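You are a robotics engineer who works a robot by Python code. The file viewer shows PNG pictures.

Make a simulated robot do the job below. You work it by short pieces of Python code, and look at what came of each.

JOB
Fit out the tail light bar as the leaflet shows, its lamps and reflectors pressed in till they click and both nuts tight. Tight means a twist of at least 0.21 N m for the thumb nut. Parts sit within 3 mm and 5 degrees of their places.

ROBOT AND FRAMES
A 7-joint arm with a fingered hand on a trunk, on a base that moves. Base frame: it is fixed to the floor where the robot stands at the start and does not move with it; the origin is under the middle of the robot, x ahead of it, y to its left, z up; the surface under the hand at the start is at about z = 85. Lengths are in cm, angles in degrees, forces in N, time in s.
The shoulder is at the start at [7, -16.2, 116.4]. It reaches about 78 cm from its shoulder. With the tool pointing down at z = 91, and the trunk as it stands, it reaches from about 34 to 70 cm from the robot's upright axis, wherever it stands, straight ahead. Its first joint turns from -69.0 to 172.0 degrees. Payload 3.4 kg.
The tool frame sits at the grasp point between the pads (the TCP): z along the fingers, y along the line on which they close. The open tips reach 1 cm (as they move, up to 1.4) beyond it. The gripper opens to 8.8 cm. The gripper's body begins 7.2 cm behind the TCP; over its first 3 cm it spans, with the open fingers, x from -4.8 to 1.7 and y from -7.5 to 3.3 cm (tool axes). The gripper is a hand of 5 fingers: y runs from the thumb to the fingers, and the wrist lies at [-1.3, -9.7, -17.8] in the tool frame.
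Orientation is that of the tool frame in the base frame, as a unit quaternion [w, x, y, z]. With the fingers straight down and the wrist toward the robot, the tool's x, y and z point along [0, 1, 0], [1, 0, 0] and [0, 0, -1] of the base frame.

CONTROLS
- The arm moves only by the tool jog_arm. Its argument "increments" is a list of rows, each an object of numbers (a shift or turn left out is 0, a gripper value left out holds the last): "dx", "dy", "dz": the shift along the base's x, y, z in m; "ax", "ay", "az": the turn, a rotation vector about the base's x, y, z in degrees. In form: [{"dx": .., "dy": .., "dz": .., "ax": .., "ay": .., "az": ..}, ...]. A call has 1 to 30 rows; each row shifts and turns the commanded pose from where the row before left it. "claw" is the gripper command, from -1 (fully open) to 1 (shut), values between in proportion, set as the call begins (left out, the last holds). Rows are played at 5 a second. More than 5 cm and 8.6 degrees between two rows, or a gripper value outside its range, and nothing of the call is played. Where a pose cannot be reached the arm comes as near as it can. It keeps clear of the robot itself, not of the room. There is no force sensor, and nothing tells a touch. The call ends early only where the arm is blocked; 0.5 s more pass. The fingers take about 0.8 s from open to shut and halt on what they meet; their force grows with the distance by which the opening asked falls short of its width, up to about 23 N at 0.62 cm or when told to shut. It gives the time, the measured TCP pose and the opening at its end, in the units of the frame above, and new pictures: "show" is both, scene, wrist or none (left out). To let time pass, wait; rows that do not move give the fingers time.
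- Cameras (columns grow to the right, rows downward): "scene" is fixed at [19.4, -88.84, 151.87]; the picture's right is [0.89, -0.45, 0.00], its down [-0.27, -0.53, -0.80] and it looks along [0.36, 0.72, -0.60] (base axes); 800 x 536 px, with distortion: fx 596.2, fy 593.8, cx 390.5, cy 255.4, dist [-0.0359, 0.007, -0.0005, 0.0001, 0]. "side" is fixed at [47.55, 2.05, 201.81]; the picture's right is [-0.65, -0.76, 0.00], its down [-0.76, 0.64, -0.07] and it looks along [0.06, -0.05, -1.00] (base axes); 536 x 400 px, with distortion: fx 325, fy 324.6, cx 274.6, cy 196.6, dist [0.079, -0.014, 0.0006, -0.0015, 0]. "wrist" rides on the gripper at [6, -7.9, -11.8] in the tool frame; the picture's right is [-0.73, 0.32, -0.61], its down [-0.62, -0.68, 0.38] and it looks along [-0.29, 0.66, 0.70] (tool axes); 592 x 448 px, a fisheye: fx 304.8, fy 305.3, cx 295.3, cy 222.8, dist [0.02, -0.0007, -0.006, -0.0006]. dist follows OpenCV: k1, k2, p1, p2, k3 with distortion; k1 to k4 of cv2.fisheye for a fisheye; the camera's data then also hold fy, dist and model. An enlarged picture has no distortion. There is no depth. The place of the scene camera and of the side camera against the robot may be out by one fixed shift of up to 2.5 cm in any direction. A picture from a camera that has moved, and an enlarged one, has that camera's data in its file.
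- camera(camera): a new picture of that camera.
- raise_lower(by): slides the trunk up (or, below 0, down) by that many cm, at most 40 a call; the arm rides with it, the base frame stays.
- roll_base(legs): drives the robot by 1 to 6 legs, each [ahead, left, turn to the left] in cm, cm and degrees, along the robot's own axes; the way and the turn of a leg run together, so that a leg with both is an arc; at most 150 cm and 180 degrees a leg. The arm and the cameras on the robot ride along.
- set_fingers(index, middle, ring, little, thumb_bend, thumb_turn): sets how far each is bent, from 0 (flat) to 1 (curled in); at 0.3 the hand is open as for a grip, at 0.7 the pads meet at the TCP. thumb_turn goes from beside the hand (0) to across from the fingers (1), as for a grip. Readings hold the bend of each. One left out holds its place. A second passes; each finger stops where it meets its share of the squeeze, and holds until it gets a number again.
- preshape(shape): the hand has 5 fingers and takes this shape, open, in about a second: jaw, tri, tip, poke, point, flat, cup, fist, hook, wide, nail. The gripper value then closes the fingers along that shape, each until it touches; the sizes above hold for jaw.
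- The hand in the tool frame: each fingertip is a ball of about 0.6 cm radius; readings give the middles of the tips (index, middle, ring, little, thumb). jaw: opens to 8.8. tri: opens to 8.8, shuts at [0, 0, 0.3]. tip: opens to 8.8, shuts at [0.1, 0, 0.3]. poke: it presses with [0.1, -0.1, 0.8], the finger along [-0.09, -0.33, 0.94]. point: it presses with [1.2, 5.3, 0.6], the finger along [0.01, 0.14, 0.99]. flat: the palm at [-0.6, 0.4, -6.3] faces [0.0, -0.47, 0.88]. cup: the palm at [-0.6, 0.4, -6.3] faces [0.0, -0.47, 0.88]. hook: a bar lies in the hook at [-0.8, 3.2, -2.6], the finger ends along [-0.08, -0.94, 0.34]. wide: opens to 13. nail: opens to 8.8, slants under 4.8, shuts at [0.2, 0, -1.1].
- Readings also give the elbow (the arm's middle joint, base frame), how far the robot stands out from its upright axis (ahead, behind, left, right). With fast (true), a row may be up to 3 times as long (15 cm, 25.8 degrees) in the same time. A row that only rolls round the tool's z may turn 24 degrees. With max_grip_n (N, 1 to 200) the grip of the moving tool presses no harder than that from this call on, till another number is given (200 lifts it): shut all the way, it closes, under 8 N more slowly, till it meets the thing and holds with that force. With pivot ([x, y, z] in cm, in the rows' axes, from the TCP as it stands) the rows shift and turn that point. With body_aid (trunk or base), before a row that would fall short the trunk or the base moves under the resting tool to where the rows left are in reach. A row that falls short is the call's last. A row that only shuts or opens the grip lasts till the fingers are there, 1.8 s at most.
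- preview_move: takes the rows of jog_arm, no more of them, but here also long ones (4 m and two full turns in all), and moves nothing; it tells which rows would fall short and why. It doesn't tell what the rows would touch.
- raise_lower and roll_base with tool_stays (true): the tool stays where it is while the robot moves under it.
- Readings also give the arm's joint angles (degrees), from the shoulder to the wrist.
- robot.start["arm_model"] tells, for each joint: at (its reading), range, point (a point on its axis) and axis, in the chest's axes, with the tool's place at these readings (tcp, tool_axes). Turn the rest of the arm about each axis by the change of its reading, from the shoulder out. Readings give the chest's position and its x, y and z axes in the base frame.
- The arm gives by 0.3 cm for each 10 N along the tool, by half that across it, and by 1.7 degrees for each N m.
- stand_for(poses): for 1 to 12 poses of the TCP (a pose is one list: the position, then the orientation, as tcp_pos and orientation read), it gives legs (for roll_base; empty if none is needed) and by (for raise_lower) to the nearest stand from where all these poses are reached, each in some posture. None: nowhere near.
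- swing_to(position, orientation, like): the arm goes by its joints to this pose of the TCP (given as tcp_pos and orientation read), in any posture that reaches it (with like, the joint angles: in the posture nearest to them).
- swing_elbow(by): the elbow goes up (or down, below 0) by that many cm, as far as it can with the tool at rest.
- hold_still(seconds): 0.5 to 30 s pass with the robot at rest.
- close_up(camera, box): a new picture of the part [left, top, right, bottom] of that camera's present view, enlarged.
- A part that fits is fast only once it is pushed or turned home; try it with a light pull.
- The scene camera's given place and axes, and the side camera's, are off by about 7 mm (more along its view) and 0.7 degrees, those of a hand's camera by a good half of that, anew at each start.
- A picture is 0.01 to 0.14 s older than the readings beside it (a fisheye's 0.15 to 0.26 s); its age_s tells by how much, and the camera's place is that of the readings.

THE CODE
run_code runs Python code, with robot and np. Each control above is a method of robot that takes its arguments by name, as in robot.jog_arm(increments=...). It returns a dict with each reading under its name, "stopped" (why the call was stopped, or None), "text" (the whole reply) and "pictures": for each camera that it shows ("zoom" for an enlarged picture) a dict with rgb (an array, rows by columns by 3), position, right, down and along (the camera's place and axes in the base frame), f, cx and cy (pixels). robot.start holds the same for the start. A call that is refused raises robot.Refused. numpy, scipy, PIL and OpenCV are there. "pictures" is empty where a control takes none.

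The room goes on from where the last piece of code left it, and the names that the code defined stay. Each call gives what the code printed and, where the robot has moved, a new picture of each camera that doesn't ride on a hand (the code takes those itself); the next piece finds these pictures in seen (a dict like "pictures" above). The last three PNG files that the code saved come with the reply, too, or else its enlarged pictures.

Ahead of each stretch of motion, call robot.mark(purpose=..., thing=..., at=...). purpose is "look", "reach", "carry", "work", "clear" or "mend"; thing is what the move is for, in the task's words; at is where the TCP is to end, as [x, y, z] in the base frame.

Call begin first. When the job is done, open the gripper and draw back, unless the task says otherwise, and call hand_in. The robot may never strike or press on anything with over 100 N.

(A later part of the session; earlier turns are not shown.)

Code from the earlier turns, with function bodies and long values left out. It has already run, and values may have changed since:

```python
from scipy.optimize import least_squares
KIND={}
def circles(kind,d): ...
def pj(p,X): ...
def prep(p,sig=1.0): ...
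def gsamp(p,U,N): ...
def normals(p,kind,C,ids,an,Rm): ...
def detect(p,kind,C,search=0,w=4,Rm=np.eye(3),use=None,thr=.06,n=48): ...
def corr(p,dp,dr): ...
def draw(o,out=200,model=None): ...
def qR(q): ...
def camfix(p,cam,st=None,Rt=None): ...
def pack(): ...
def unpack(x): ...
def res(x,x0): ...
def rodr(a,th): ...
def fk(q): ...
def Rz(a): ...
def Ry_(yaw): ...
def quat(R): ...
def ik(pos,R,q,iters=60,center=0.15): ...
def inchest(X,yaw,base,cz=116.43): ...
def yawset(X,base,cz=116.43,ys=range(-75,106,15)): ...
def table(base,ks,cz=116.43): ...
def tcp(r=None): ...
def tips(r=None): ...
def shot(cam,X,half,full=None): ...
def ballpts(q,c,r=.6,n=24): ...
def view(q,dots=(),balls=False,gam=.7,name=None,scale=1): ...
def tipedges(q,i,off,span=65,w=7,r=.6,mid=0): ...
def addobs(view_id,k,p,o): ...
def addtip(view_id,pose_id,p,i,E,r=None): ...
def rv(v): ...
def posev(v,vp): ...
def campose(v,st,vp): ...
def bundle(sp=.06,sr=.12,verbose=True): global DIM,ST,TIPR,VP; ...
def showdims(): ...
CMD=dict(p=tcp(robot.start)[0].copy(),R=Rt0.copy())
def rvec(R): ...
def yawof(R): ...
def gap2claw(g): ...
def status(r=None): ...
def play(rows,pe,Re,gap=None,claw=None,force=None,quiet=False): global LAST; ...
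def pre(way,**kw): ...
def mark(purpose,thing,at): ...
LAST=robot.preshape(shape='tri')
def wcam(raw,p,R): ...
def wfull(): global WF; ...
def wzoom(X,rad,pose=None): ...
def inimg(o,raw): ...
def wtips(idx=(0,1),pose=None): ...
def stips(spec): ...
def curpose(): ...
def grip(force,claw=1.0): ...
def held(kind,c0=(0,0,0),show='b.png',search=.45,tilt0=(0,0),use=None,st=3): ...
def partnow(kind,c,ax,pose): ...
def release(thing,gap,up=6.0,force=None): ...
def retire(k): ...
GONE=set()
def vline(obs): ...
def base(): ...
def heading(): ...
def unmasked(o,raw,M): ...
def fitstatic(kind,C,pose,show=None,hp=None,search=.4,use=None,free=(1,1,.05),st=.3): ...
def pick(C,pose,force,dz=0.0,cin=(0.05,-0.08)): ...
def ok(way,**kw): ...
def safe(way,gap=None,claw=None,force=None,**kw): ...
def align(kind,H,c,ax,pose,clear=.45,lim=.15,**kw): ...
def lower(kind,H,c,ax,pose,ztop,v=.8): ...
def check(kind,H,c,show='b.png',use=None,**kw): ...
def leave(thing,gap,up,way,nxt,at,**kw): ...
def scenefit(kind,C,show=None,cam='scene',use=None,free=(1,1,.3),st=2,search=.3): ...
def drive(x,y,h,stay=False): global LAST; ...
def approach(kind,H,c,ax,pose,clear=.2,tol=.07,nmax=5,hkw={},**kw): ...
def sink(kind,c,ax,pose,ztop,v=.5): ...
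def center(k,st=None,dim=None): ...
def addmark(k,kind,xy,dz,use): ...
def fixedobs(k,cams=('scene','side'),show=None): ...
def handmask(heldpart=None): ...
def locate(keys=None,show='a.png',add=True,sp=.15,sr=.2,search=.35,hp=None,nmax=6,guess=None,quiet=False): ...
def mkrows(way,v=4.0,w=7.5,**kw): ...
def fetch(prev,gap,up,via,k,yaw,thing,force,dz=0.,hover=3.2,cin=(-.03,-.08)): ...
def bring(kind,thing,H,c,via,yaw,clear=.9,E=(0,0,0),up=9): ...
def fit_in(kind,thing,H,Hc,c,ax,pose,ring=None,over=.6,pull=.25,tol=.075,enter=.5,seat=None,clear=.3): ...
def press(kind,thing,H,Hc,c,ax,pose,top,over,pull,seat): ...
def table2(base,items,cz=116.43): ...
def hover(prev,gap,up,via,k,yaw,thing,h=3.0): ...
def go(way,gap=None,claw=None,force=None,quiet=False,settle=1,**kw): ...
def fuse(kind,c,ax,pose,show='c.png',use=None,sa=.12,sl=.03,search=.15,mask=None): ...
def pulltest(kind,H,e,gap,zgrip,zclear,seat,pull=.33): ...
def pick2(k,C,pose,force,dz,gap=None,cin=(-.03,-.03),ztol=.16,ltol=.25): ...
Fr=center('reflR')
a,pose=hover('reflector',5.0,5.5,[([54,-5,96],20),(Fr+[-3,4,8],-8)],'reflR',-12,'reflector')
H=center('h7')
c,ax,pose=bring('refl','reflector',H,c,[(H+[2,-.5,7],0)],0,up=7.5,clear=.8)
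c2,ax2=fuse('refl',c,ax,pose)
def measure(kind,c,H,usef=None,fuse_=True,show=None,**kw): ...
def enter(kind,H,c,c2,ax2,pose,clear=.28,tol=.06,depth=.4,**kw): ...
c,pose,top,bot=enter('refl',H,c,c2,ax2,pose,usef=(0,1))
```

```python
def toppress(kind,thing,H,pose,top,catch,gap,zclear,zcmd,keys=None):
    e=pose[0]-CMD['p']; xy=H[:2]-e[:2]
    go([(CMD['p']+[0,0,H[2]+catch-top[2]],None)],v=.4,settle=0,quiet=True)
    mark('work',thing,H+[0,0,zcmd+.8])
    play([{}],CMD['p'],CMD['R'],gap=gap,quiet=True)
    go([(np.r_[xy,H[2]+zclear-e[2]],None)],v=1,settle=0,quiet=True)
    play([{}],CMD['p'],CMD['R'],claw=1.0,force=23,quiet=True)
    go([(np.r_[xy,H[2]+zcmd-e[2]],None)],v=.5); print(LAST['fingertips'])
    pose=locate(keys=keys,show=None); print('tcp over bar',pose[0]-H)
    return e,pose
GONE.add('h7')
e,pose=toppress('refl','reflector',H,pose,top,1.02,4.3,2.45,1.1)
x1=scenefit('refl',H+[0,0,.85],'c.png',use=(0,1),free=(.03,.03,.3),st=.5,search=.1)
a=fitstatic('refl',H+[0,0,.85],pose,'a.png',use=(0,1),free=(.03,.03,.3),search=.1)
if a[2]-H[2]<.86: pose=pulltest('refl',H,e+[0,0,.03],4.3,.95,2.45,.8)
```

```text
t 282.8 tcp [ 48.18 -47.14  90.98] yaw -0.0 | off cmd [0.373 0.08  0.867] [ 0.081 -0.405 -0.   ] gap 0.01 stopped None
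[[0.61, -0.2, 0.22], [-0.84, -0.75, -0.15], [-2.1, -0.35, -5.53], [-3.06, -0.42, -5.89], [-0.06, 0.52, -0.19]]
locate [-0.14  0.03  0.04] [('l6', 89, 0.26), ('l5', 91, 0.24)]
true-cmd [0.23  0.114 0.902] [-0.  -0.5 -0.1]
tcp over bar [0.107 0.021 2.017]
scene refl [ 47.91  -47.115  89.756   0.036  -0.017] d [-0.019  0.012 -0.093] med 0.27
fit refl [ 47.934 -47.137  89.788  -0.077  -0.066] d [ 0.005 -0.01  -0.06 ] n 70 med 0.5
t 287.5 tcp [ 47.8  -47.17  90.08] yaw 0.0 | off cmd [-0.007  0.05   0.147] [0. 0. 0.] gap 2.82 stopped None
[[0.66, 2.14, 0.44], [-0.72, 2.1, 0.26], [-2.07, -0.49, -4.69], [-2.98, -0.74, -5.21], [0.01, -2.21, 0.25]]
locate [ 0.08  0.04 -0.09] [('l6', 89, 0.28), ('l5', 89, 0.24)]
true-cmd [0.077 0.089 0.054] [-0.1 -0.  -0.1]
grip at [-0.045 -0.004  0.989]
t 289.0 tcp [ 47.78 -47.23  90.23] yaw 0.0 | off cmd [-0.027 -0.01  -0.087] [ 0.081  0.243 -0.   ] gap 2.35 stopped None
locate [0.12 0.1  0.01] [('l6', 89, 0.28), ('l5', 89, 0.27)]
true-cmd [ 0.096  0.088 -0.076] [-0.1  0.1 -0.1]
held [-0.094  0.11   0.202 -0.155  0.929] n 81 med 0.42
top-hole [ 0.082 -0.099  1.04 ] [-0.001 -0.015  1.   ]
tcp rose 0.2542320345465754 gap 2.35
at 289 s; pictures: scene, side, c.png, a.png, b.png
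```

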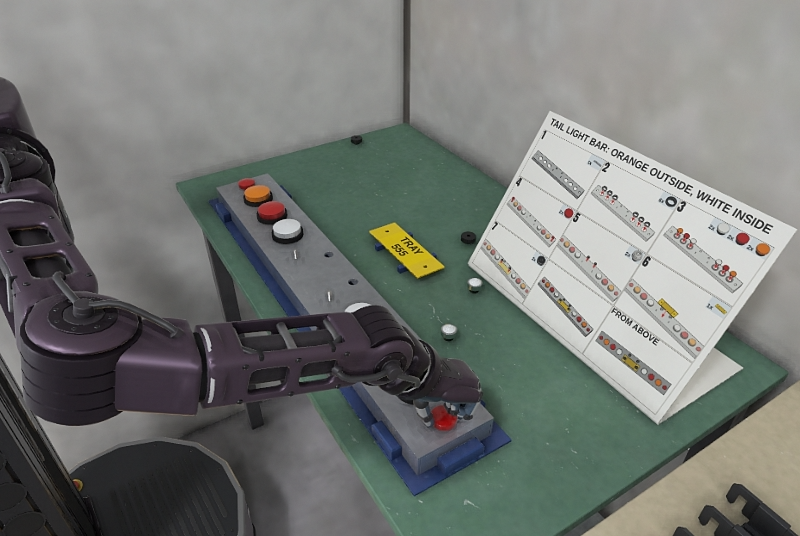

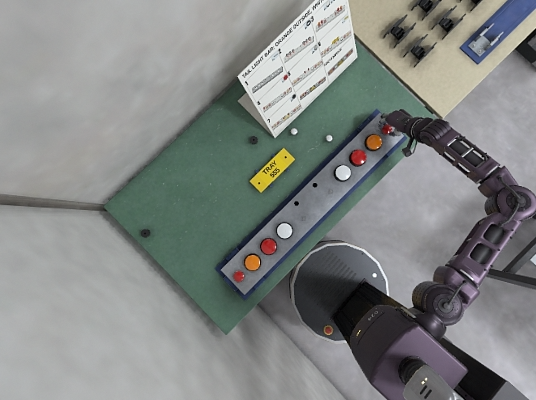

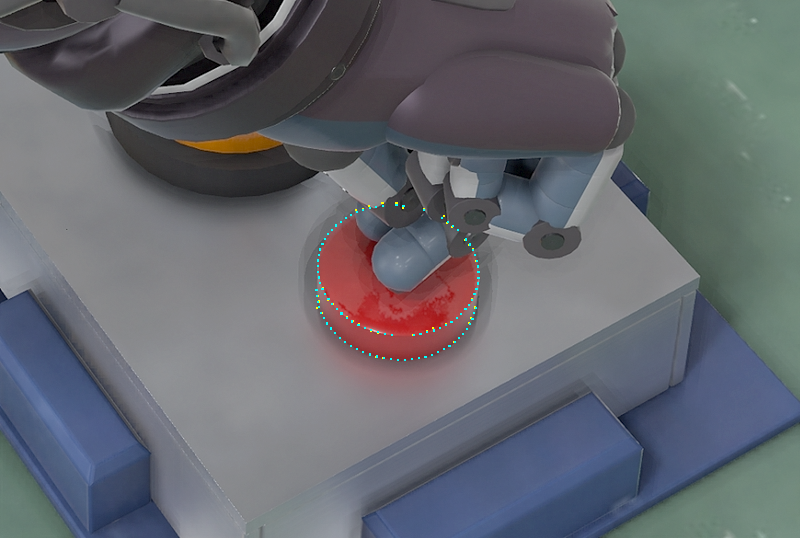

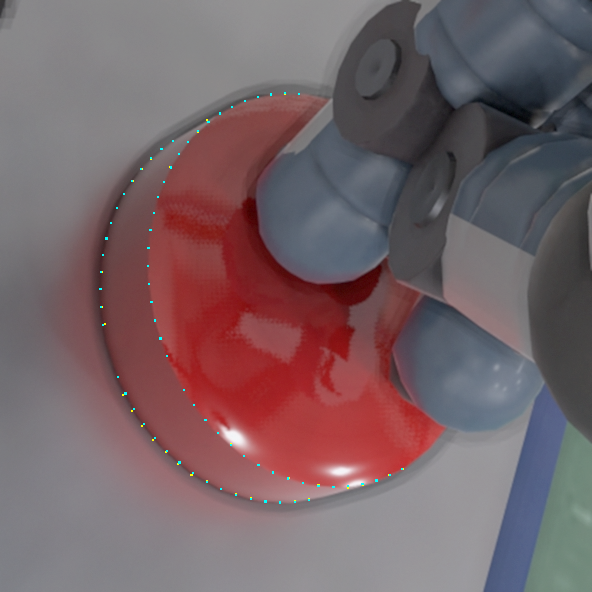

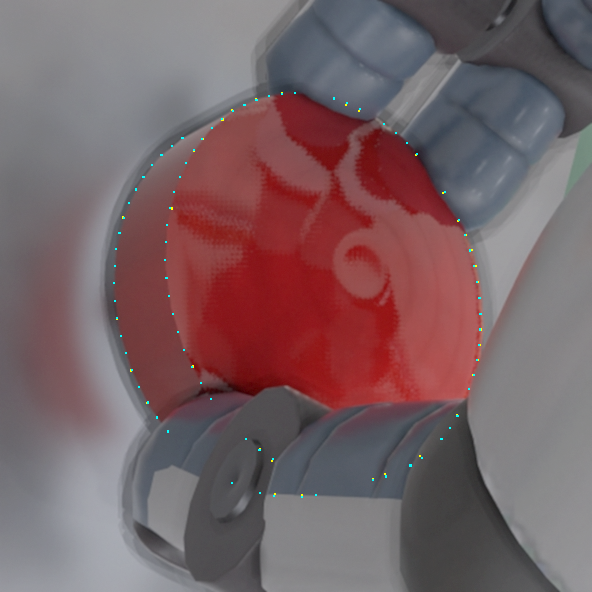

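```python
mark('mend','reflector',H+[0,0,.9]); p=CMD['p'].copy()
go([(p+[-.04,.04,1.1],None)],v=.5,force=12)
c=np.array([-.094,.11,.2]); c,c2,ax2,pose,top,bot=measure('refl',c,H,usef=(0,1),show='b.png')
```

```text
t 290.5 tcp [ 47.78 -47.2   91.4 ] yaw 0.0 | off cmd [ 0.013 -0.02  -0.017] [-0.     0.324 -0.   ] gap 2.68 stopped None
locate [ 0.09  0.1  -0.08] [('l6', 89, 0.3), ('l5', 92, 0.25)]
true-cmd [ 0.099  0.08  -0.094] [-0.1  0.2 -0.1]
held [-0.124  0.021  0.183  0.433  1.662] n 78 med 0.45
fuse moved [-0.053  0.017  0.02 ] n 82 med 0.28
  >> bottom-hole [-0.114 -0.031  0.287] [ 0.009 -0.026  1.   ]
at 291 s; pictures: scene, side, b.png, c.png
```

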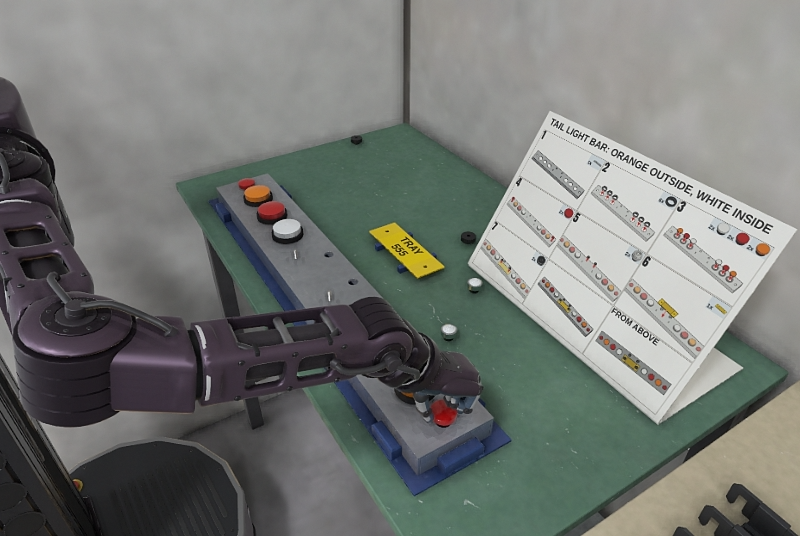

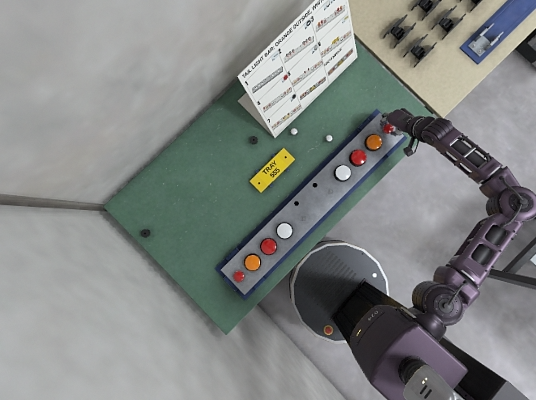

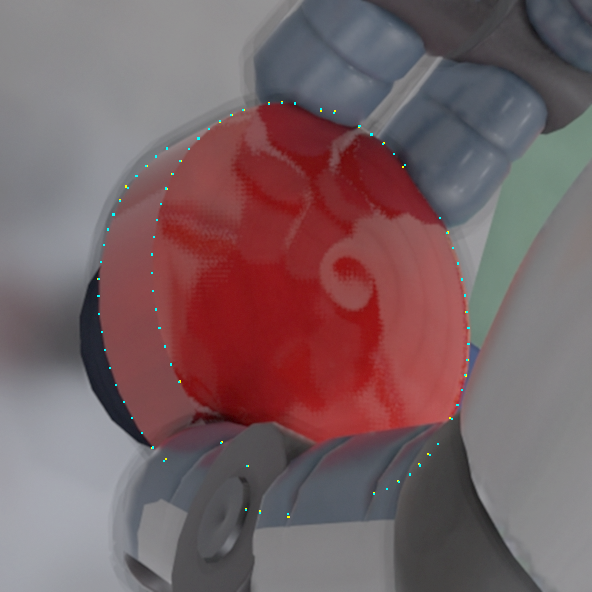

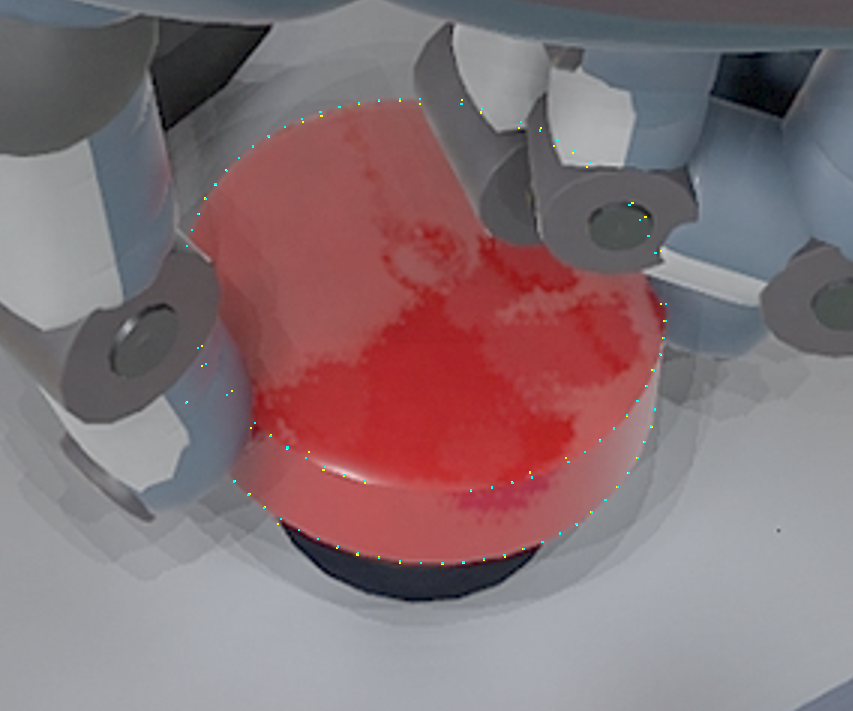

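```python
c,pose,top,bot=enter('refl',H,c,c2,ax2,pose,usef=(0,1))
assert bot[2]-H[2]<-.2
e,pose=toppress('refl','reflector',H,pose,top,1.02,4.3,2.45,.95)
a=fitstatic('refl',H+[0,0,.85],pose,'a.png',use=(0,1),free=(.03,.03,.3),search=.1)
if a[2]-H[2]<.86: pose=pulltest('refl',H,e+[-.03,0,.05],4.3,.93,2.45,.8,pull=.27)
```

```text
locate [-0.07 -0.03 -0.15] [('l6', 90, 0.26), ('l5', 90, 0.29)]
true-cmd [ 0.002  0.074 -0.066] [-0.1  0.2 -0. ]
held [-0.087  0.     0.166  0.401  1.624] n 74 med 0.29
fuse moved [0.051 0.038 0.083] n 79 med 0.43
  >> bottom-hole [-0.033  0.044  0.395] [ 0.01  -0.024  1.   ]
locate [-0.05 -0.11 -0.07] [('l6', 90, 0.26), ('l5', 90, 0.29)]
true-cmd [ 0.05   0.131 -0.041] [-0.1  0.3 -0.1]
held [-0.102  0.027  0.202  0.05   1.174] n 77 med 0.34
fuse moved [-0.058  0.022  0.029] n 80 med 0.24
  >> bottom-hole [-0.056  0.056 -0.466] [ 0.004 -0.017  1.   ]
t 299.4 tcp [ 48.13 -47.    90.98] yaw -0.0 | off cmd [0.251 0.258 0.991] [ 0.081 -0.567 -0.   ] gap 0.0 stopped None
[[0.6, -0.43, 0.11], [-0.74, -0.79, -0.19], [-2.06, -0.33, -5.5], [-3.06, -0.41, -5.88], [0.01, 0.54, -0.2]]
locate [ 0.04 -0.03 -0.05] [('l6', 89, 0.26), ('l5', 88, 0.26)]
true-cmd [0.293 0.224 0.937] [ 0.  -0.7 -0.1]
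tcp over bar [0.243 0.093 1.928]
fit refl [ 47.937 -47.132  89.786  -0.058  -0.064] d [ 0.008 -0.005 -0.062] n 71 med 0.49
t 303.8 tcp [ 47.92 -47.3   90.05] yaw -0.1 | off cmd [ 0.011 -0.042  0.131] [-0.     0.162 -0.081] gap 2.99 stopped None
[[0.77, 2.02, 0.46], [-0.72, 1.89, 0.28], [-2.23, -0.53, -4.68], [-3.07, -0.78, -5.19], [-0.07, -2.31, 0.23]]
locate [ 0.    0.15 -0.09] [('l6', 90, 0.45), ('l5', 88, 0.25)]
true-cmd [0.014 0.113 0.04 ] [-0.1  0.1 -0.1]
grip at [-0.006 -0.018  0.961]
t 304.9 tcp [ 48.   -47.2   90.05] yaw 0.0 | off cmd [ 0.091  0.058 -0.18 ] [-0.     0.324 -0.   ] gap 2.22 stopped None
locate [ 0.01 -0.05 -0.12] [('l6', 88, 0.27), ('l5', 88, 0.27)]
true-cmd [ 0.097  0.009 -0.299] [-0.1  0.2 -0.1]
held [ 0.104 -0.056  0.172 -0.286  0.003] n 82 med 0.46
top-hole [ 0.02  -0.019  0.76 ] [-0.001  0.001  1.   ]
tcp rose -0.029321374644638354 gap 2.22
at 305 s; pictures: scene, side, c.png, a.png, b.png
```

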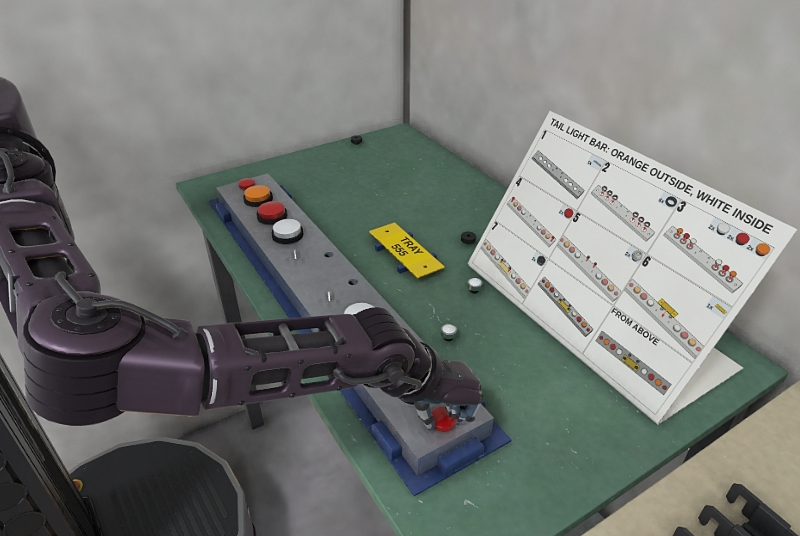

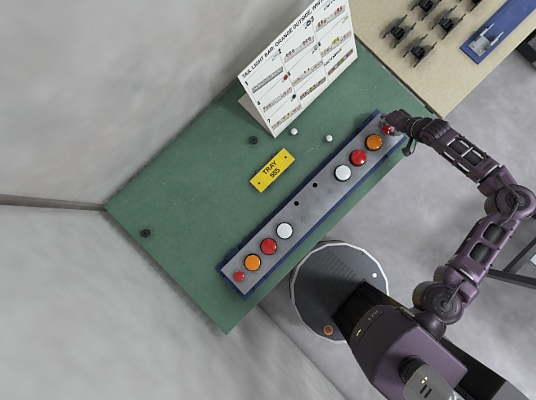

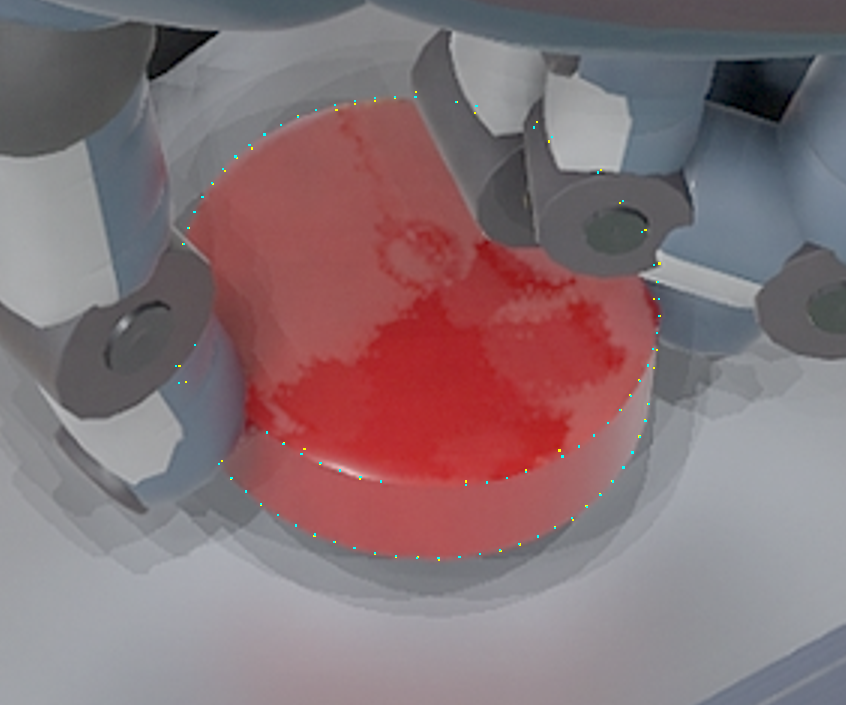

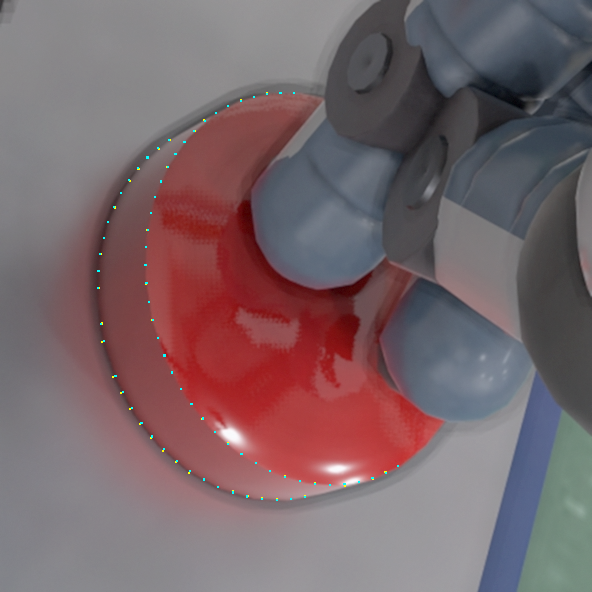

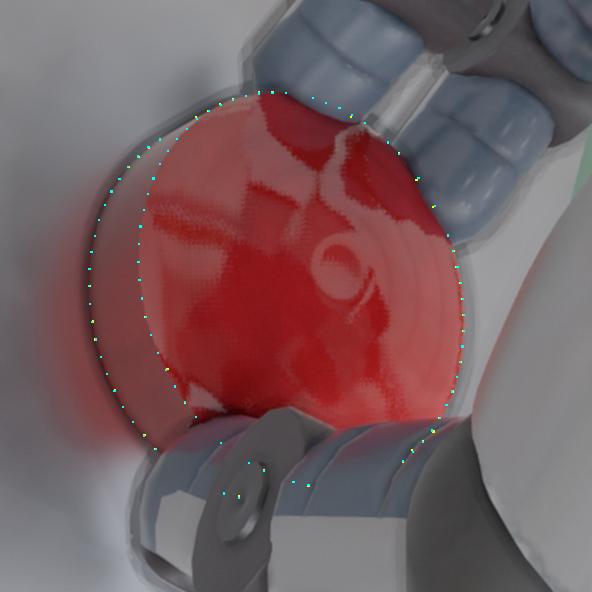

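```python
addmark('f7','refl',center('h7'),.8,(0,1))
Sb=center('smallB')
leave('reflector',4.2,5,[(Sb+[-1,-2,8],10),(Sb+[0,0,3.0],15)],'small lamp',Sb)
pose=locate(); a=fitstatic('small',Sb,pose,'b.png',search=.2); x=scenefit('small',Sb,'c.png',free=(.1,.1,.02),st=.2,search=.1)
```

```text
t 309.4 tcp [ 58.69 -31.16  89.86] yaw 14.9 | off cmd [ 0.082  0.023 -0.015] [-0.342  0.118 -0.137] gap 4.22 stopped None
locate [-0.06 -0.01 -0.07] [('nutR', 179, 0.25)]
true-cmd [ 0.021  0.01  -0.083] [-0.3  0.1 -0.1]
fit small [ 58.588 -31.169  86.921  -0.039  -0.109] d [-0.02   0.015  0.046] n 93 med 0.5
scene small [ 58.616 -31.166  86.877   0.019  -0.013] d [0.009 0.018 0.001] med 0.25
at 309 s; pictures: scene, side, a.png, b.png, c.png
```

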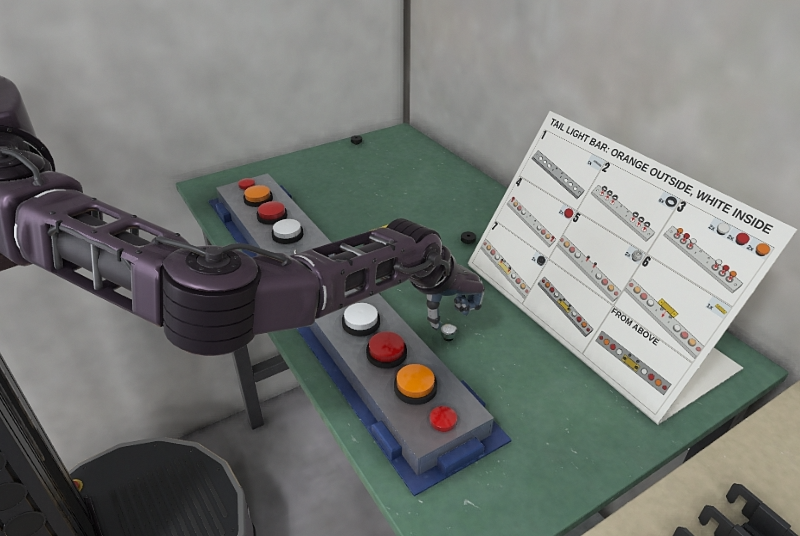

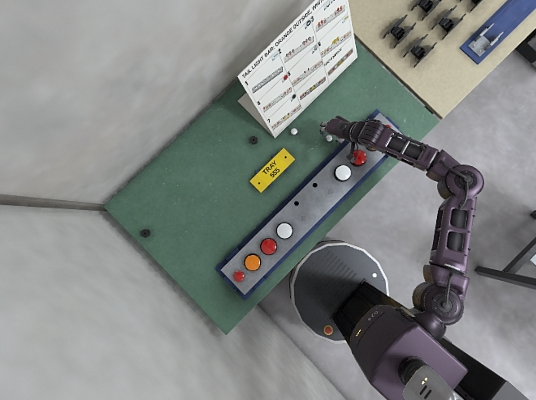

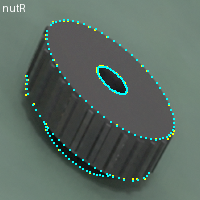

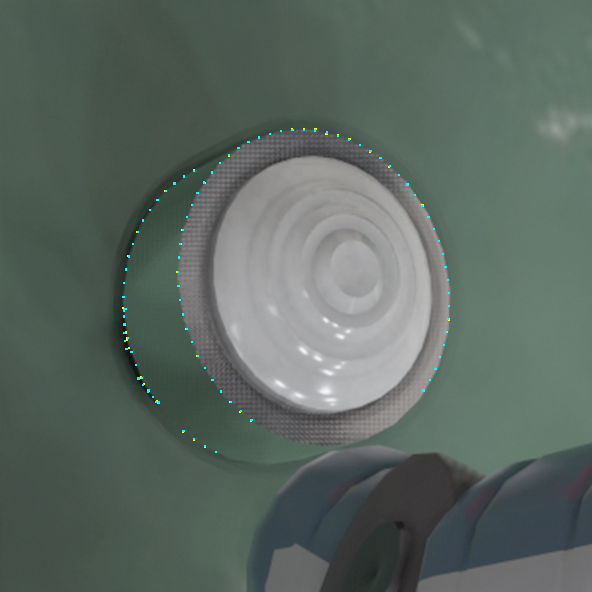

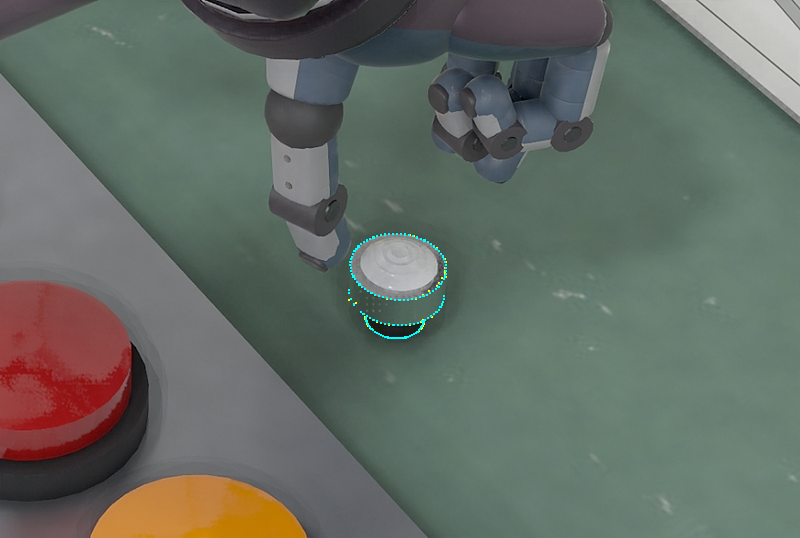

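```python
_circ=circles
def circles(kind,d):
    c=_circ(kind,d)
    if kind=='small': c=c+[(RD_[0],RD_[1])]
    return c
RD_=[1.0,0.0]
raw=wzoom(a,1.8,pose); q=wcam(raw,*pose); o=detect(q,'small',a,w=6,use=(3,),n=72)
def f(x):
    X=a+np.c_[x[0]*np.cos(o['an']),x[0]*np.sin(o['an']),np.full(len(o['an']),x[1])]; return ((pj(q,X)-o['E'])*o['N']).sum(1)
s=least_squares(f,[1,0],loss='soft_l1'); print(s.x,np.abs(s.fun).mean()); RD_=list(s.x)
c,ax=pick2('smallB',a,pose,7,dz=.05,ztol=.13,ltol=.18)
view(shot('scene',Sb,3),name='c.png')
```

```text
[0.998 0.091] 0.7791607084366178
locate [-0.1  -0.04 -0.16] [('smallB', 167, 0.51)]
true-cmd [ 0.024 -0.085 -0.168] [-0.3  0.1 -0. ]
left to go [-0.003  0.096  0.085]
t 312.6 tcp [ 58.7  -31.2   87.07] yaw 15.0 | off cmd [ 0.112 -0.058  0.016] [-0.273  0.209 -0.046] gap 1.89 stopped None
[[0.75, 1.48, 0.27], [-0.77, 1.29, 0.27], [-2.06, -0.69, -4.83], [-3.02, -0.68, -5.31], [-0.06, -1.89, 0.17]]
held [ 0.06  -0.362  0.024  0.171  0.396] n 183 med 0.48
at 313 s; pictures: scene, side, c.png
```

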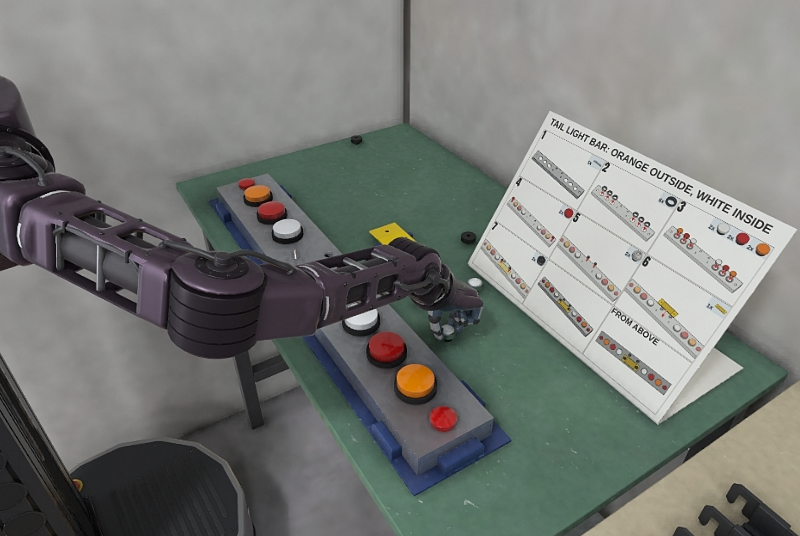

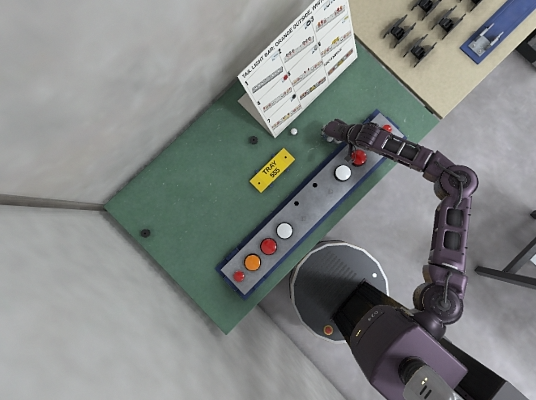

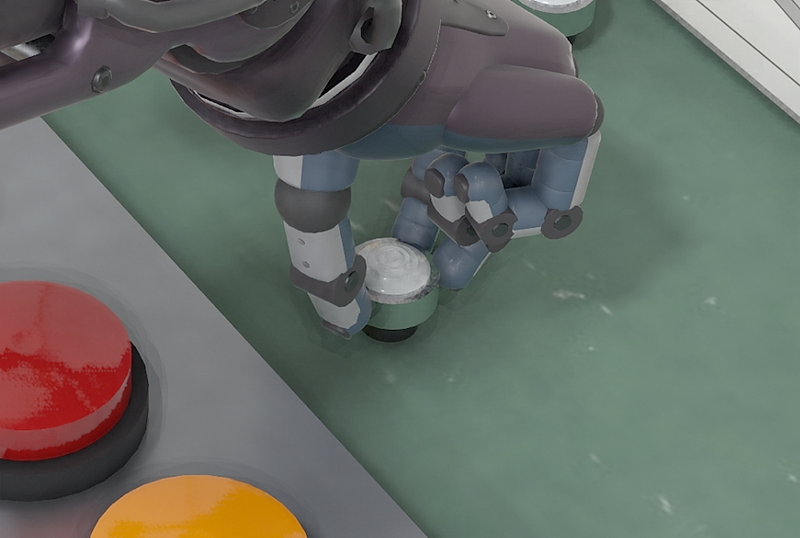

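```python
H=center('sR'); mark('carry','small lamp',H+[0,0,.9]); p=CMD['p']
safe([(p+[0,0,7],None),(H+[1.5,-2,6],20),(H-Ry_(20)@c+[0,0,2.7],20)],force=10)
c,c2,ax2,pose,top,bot=measure('small',c,H,show='b.png'); print(LAST['joint angles'])
```

```text
t 315.0 tcp [ 49.67 -15.88  91.79] yaw 20.0 | off cmd [-0.024  0.021  0.068] [-0.056  0.319  0.044] gap 1.71 stopped None
locate [-0.03 -0.08  0.02] [('sR', 22, 0.47), ('sL', 92, 0.5), ('l3', 93, 0.24), ('nutR', 178, 0.25)]
true-cmd [-0.058 -0.058  0.086] [-0.3  0.4 -0. ]
held [ 0.147 -0.427 -0.071  1.017  0.897] n 123 med 1.24
fuse moved [ 0.15  -0.031 -0.097] n 164 med 0.28
  >> bottom-hole [-0.022 -0.005  0.942] [ 0.013 -0.013  1.   ]
[82.0, 68.7, -94.7, 117.8, 54.5, -53.4, 48.7]
at 315 s; pictures: scene, side, b.png, c.png
```

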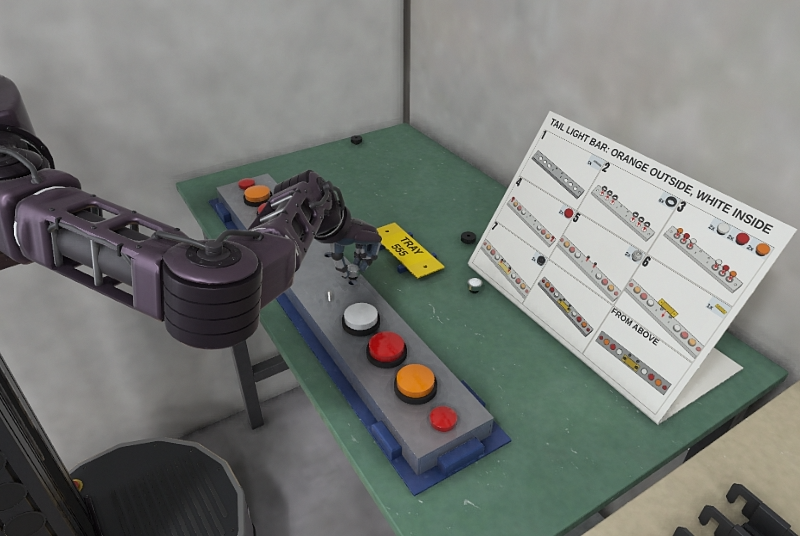

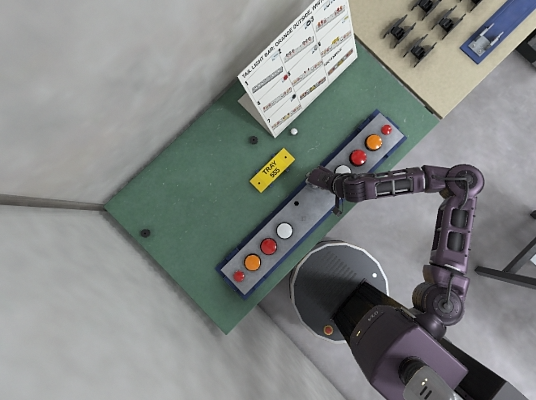

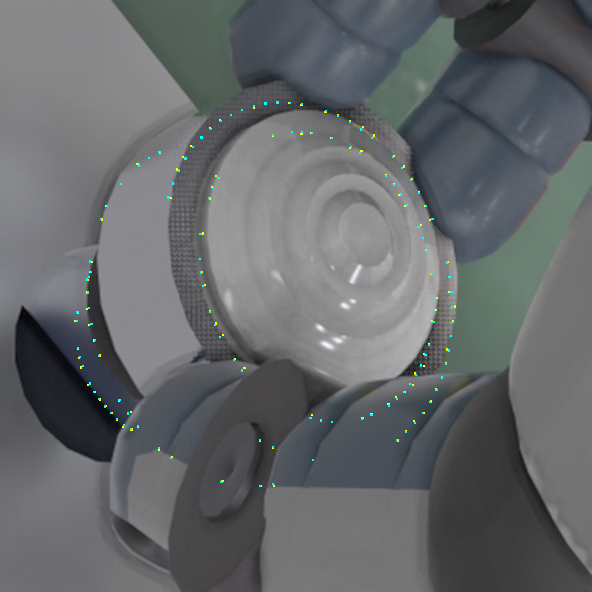

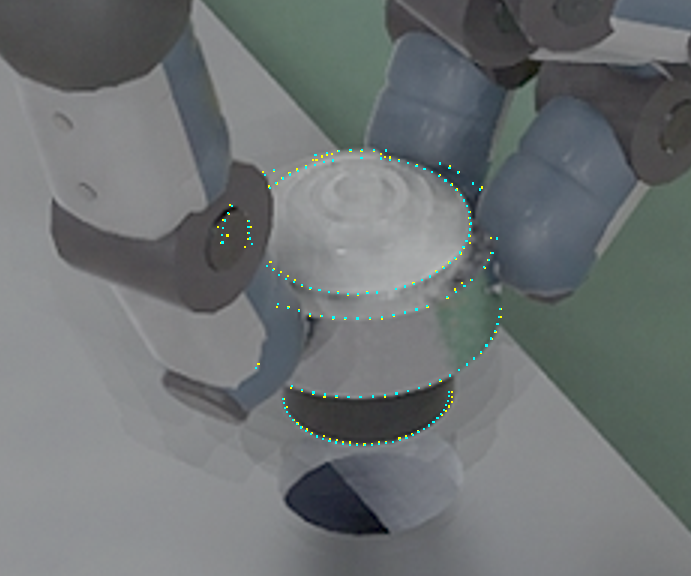

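```python
c,ax=held('small',(0.05,-.2,.03),search=.3)
c2,ax2=fuse('small',c,ax,pose,use=(1,2,3)); top,bot,a=partnow('small',c2,ax2,pose); print(bot-H,a, partnow('small',c,ax,pose)[1]-H)
```

```text
held [ 0.139 -0.186  0.017 -0.229  0.997] n 168 med 0.44
fuse moved [-0.05  -0.022 -0.071] n 122 med 0.27
[0.012 0.084 0.878] [ 0.01  -0.016  1.   ] [0.062 0.1   0.948]
at 315 s; pictures: b.png, c.png
```

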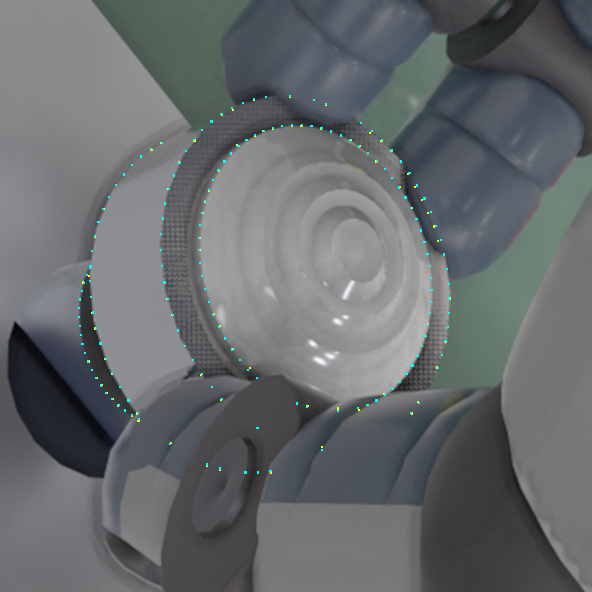

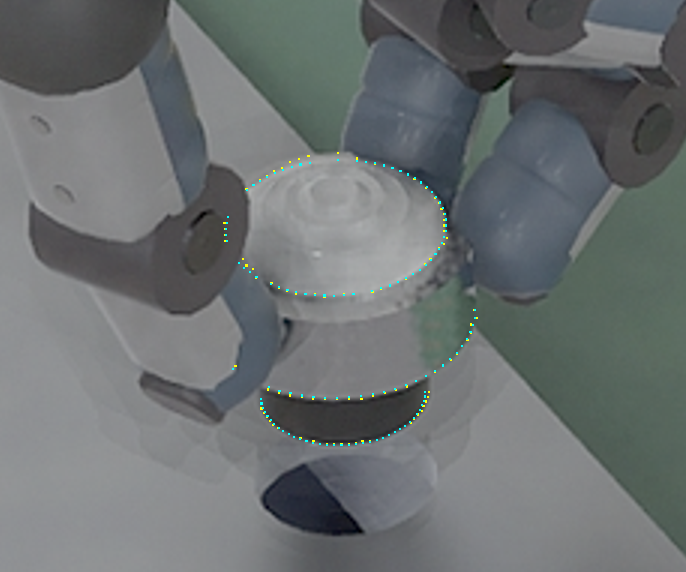

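```python
def measure(kind,c,H,usef=None,fuse_=True,show=None,**kw):
    pose=locate(hp=(kind,c),show=None,**kw); c,ax=held(kind,c,show=show,search=.2)
    c2,ax2=fuse(kind,c,ax,pose,use=usef,show='c.png') if fuse_ else (c,ax)
    top,bot,a=partnow(kind,c2,ax2,pose); print('  >> bottom-hole',bot-H,a,'| hand cam only',partnow(kind,c,ax,pose)[1]-H); return c,c2,ax2,pose,top,bot
c,pose,top,bot=enter('small',H,c,c2,ax2,pose,usef=(1,2,3),tol=.055,depth=.35)
```

```text
locate [ 0.15 -0.04  0.06] [('sL', 92, 0.37), ('l3', 92, 0.25), ('nutR', 180, 0.25)]
true-cmd [0.038 0.073 0.063] [-0.3  0.4 -0.1]
held [ 0.138 -0.184  0.02  -0.164  1.038] n 158 med 0.5
fuse moved [-0.016 -0.036 -0.115] n 126 med 0.94
  >> bottom-hole [0.124 0.136 0.211] [ 0.015 -0.02   1.   ] | hand cam only [0.15  0.16  0.325]
locate [0.08 0.16 0.08] [('sR', 12, 0.48), ('sL', 90, 0.47), ('nutR', 182, 0.25)]
true-cmd [ 0.029  0.131 -0.059] [-0.1  0.4  0. ]
held [ 0.14  -0.187  0.017 -0.168  1.011] n 165 med 0.5
fuse moved [ 0.005 -0.033 -0.105] n 126 med 0.4
  >> bottom-hole [0.025 0.079 0.101] [ 0.016 -0.018  1.   ] | hand cam only [0.032 0.106 0.206]
locate [ 0.11  0.03 -0.06] [('sR', 18, 0.24), ('sL', 92, 0.49), ('l3', 91, 0.24), ('nutR', 178, 0.25)]
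true-cmd [-0.021  0.085 -0.079] [-0.3  0.4  0. ]
held [ 0.125 -0.176 -0.011  1.08   1.361] n 169 med 0.47
fuse moved [-0.003 -0.022 -0.069] n 125 med 0.41
  >> bottom-hole [-0.07  -0.046  0.324] [ 0.033 -0.011  0.999] | hand cam only [-0.065 -0.027  0.393]
locate [-0.07 -0.04  0.11] [('sR', 23, 0.32), ('sL', 92, 0.49), ('nutR', 181, 0.25)]
true-cmd [ 0.025  0.018 -0.046] [-0.3  0.4 -0. ]
held [ 0.127 -0.179 -0.016  1.059  1.335] n 174 med 0.48
fuse moved [ 0.025 -0.042 -0.137] n 124 med 0.42
  >> bottom-hole [ 0.061 -0.089  0.295] [ 0.033 -0.014  0.999] | hand cam only [ 0.037 -0.052  0.432]
locate [ 0.12 -0.13 -0.11] [('sR', 19, 0.27), ('sL', 91, 0.27), ('l3', 92, 0.25), ('nutR', 180, 0.25)]
true-cmd [ 0.114 -0.012 -0.117] [-0.3  0.4 -0. ]
held [ 0.125 -0.175 -0.011  1.104  1.324] n 171 med 0.49
fuse moved [-0.083 -0.     0.003] n 126 med 0.48
  >> bottom-hole [-0.002 -0.     0.359] [ 0.031 -0.014  0.999] | hand cam only [ 0.078 -0.01   0.355]
locate [ 0.08 -0.01  0.12] [('sL', 90, 0.5), ('nutR', 182, 0.25)]
true-cmd [ 0.004  0.027 -0.098] [-0.2  0.3 -0. ]
held [ 0.129 -0.18  -0.018  1.209  1.364] n 168 med 0.5
fuse moved [ 0.009 -0.018 -0.056] n 107 med 0.5
  >> bottom-hole [-0.026  0.024 -0.384] [ 0.031 -0.015  0.999] | hand cam only [-0.039  0.037 -0.327]
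at 321 s; pictures: scene, side, b.png, c.png
```

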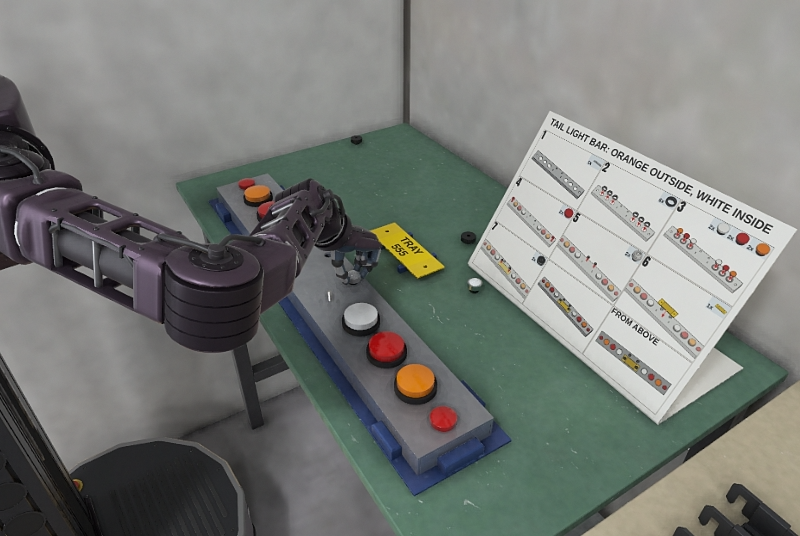

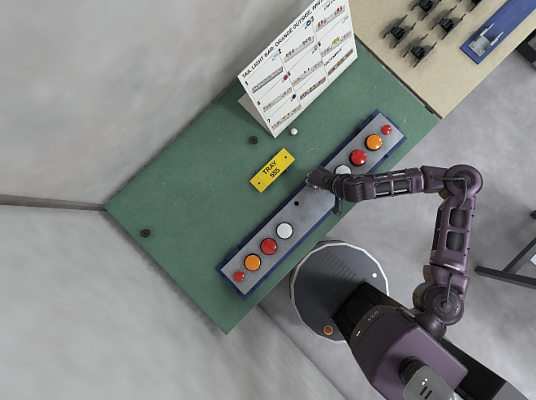

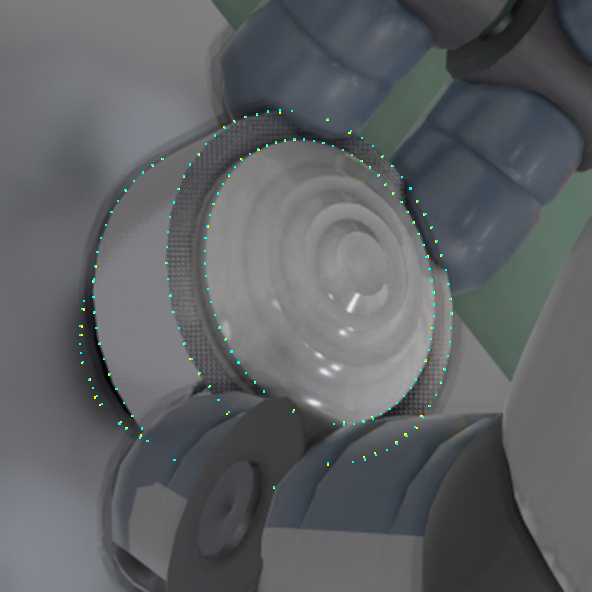

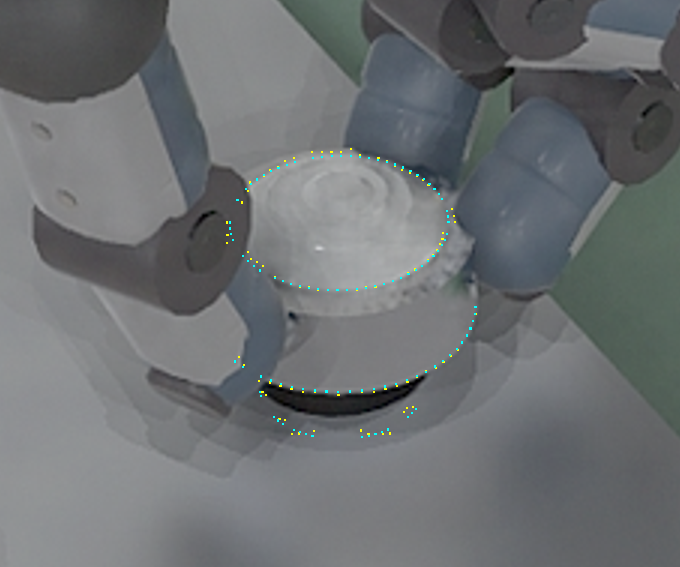

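```python
GONE.add('sR')
e,pose=toppress('small','small lamp',H,pose,top,1.12,3.5,2.7,1.25)
a=fitstatic('small',H+[0,0,.92],pose,'a.png',use=(0,1),free=(.03,.03,.3),search=.1)
x1=scenefit('small',H+[0,0,.92],'c.png',use=(0,1),free=(.03,.03,.3),st=.5,search=.1)
```

```text
t 327.8 tcp [ 49.13 -15.7   90.97] yaw 20.4 | off cmd [-0.199  0.295  0.624] [0.16  0.028 0.363] gap 0.0 stopped None
[[0.57, -0.21, -0.04], [-0.88, -0.91, -0.32], [-2.12, -0.39, -5.49], [-3.11, -0.55, -5.92], [-0.02, 1.11, -0.37]]
locate [ 0.08  0.1  -0.06] [('sL', 92, 0.5), ('l3', 92, 0.25), ('nutR', 183, 0.25)]
true-cmd [-0.119  0.393  0.565] [-0.1  0.   0.2]
tcp over bar [-0.123  0.366  1.913]
fit small [ 49.337 -15.97   89.912  -0.054  -0.038] d [ 0.004 -0.001 -0.006] n 56 med 0.38
scene small [ 49.306 -15.958  89.893   0.004  -0.021] d [-0.027  0.01  -0.025] med 0.51
at 328 s; pictures: scene, side, a.png, c.png
```

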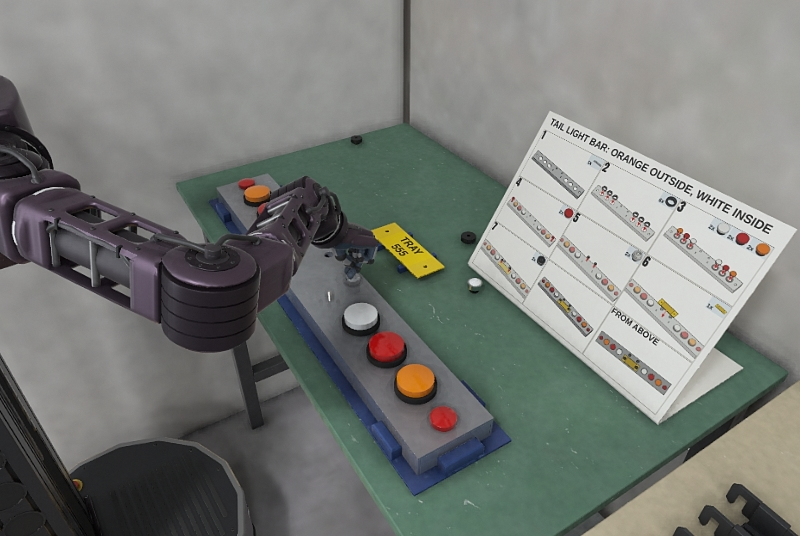

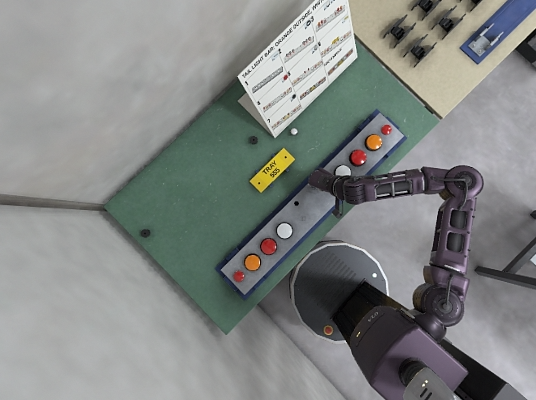

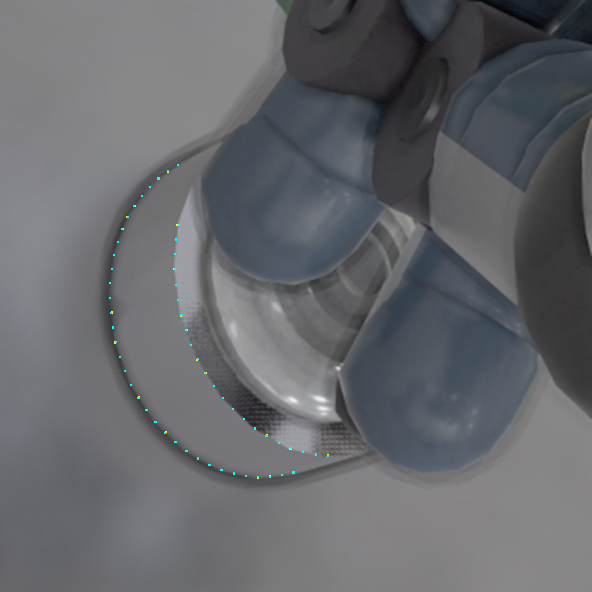

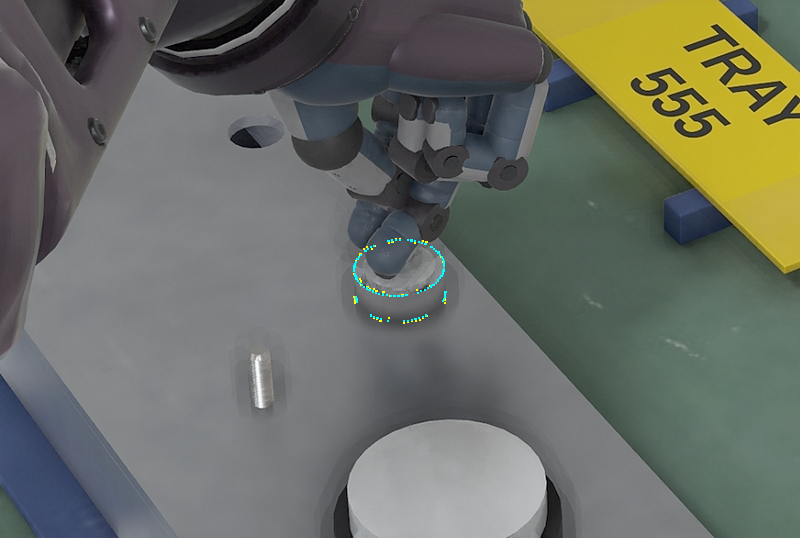

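```python
pose=pulltest('small',H,e+[0,0,.1],3.6,.95,2.7,.9,pull=.27)
```

```text
t 333.1 tcp [ 49.28 -16.03  89.97] yaw 20.1 | off cmd [-0.049 -0.035  0.024] [-0.122  0.225  0.11 ] gap 1.6 stopped None
[[0.89, 1.32, 0.31], [-0.87, 1.41, 0.32], [-2.11, -0.61, -5.13], [-3.0, -0.68, -5.55], [-0.02, -1.6, 0.2]]
locate [0.05 0.04 0.  ] [('sL', 91, 0.48), ('nutR', 186, 0.25)]
true-cmd [-0.002  0.001  0.024] [-0.1  0.3 -0. ]
grip at [-0.007 -0.026  0.972]
t 333.6 tcp [ 49.28 -16.01  90.  ] yaw 20.1 | off cmd [-0.049 -0.015 -0.24 ] [-0.178  0.544  0.11 ] gap 1.49 stopped None
locate [-0.    0.02  0.03] [('sL', 91, 0.45), ('nutR', 183, 0.25)]
true-cmd [-0.054  0.01  -0.213] [-0.2  0.3  0. ]
held [-0.004  0.016  0.027 -0.177 -0.095] n 77 med 0.53
top-hole [-0.041 -0.015  1.002] [0.003 0.004 1.   ]
tcp rose 0.057130570124513724 gap 1.49
at 334 s; pictures: scene, side, b.png
```

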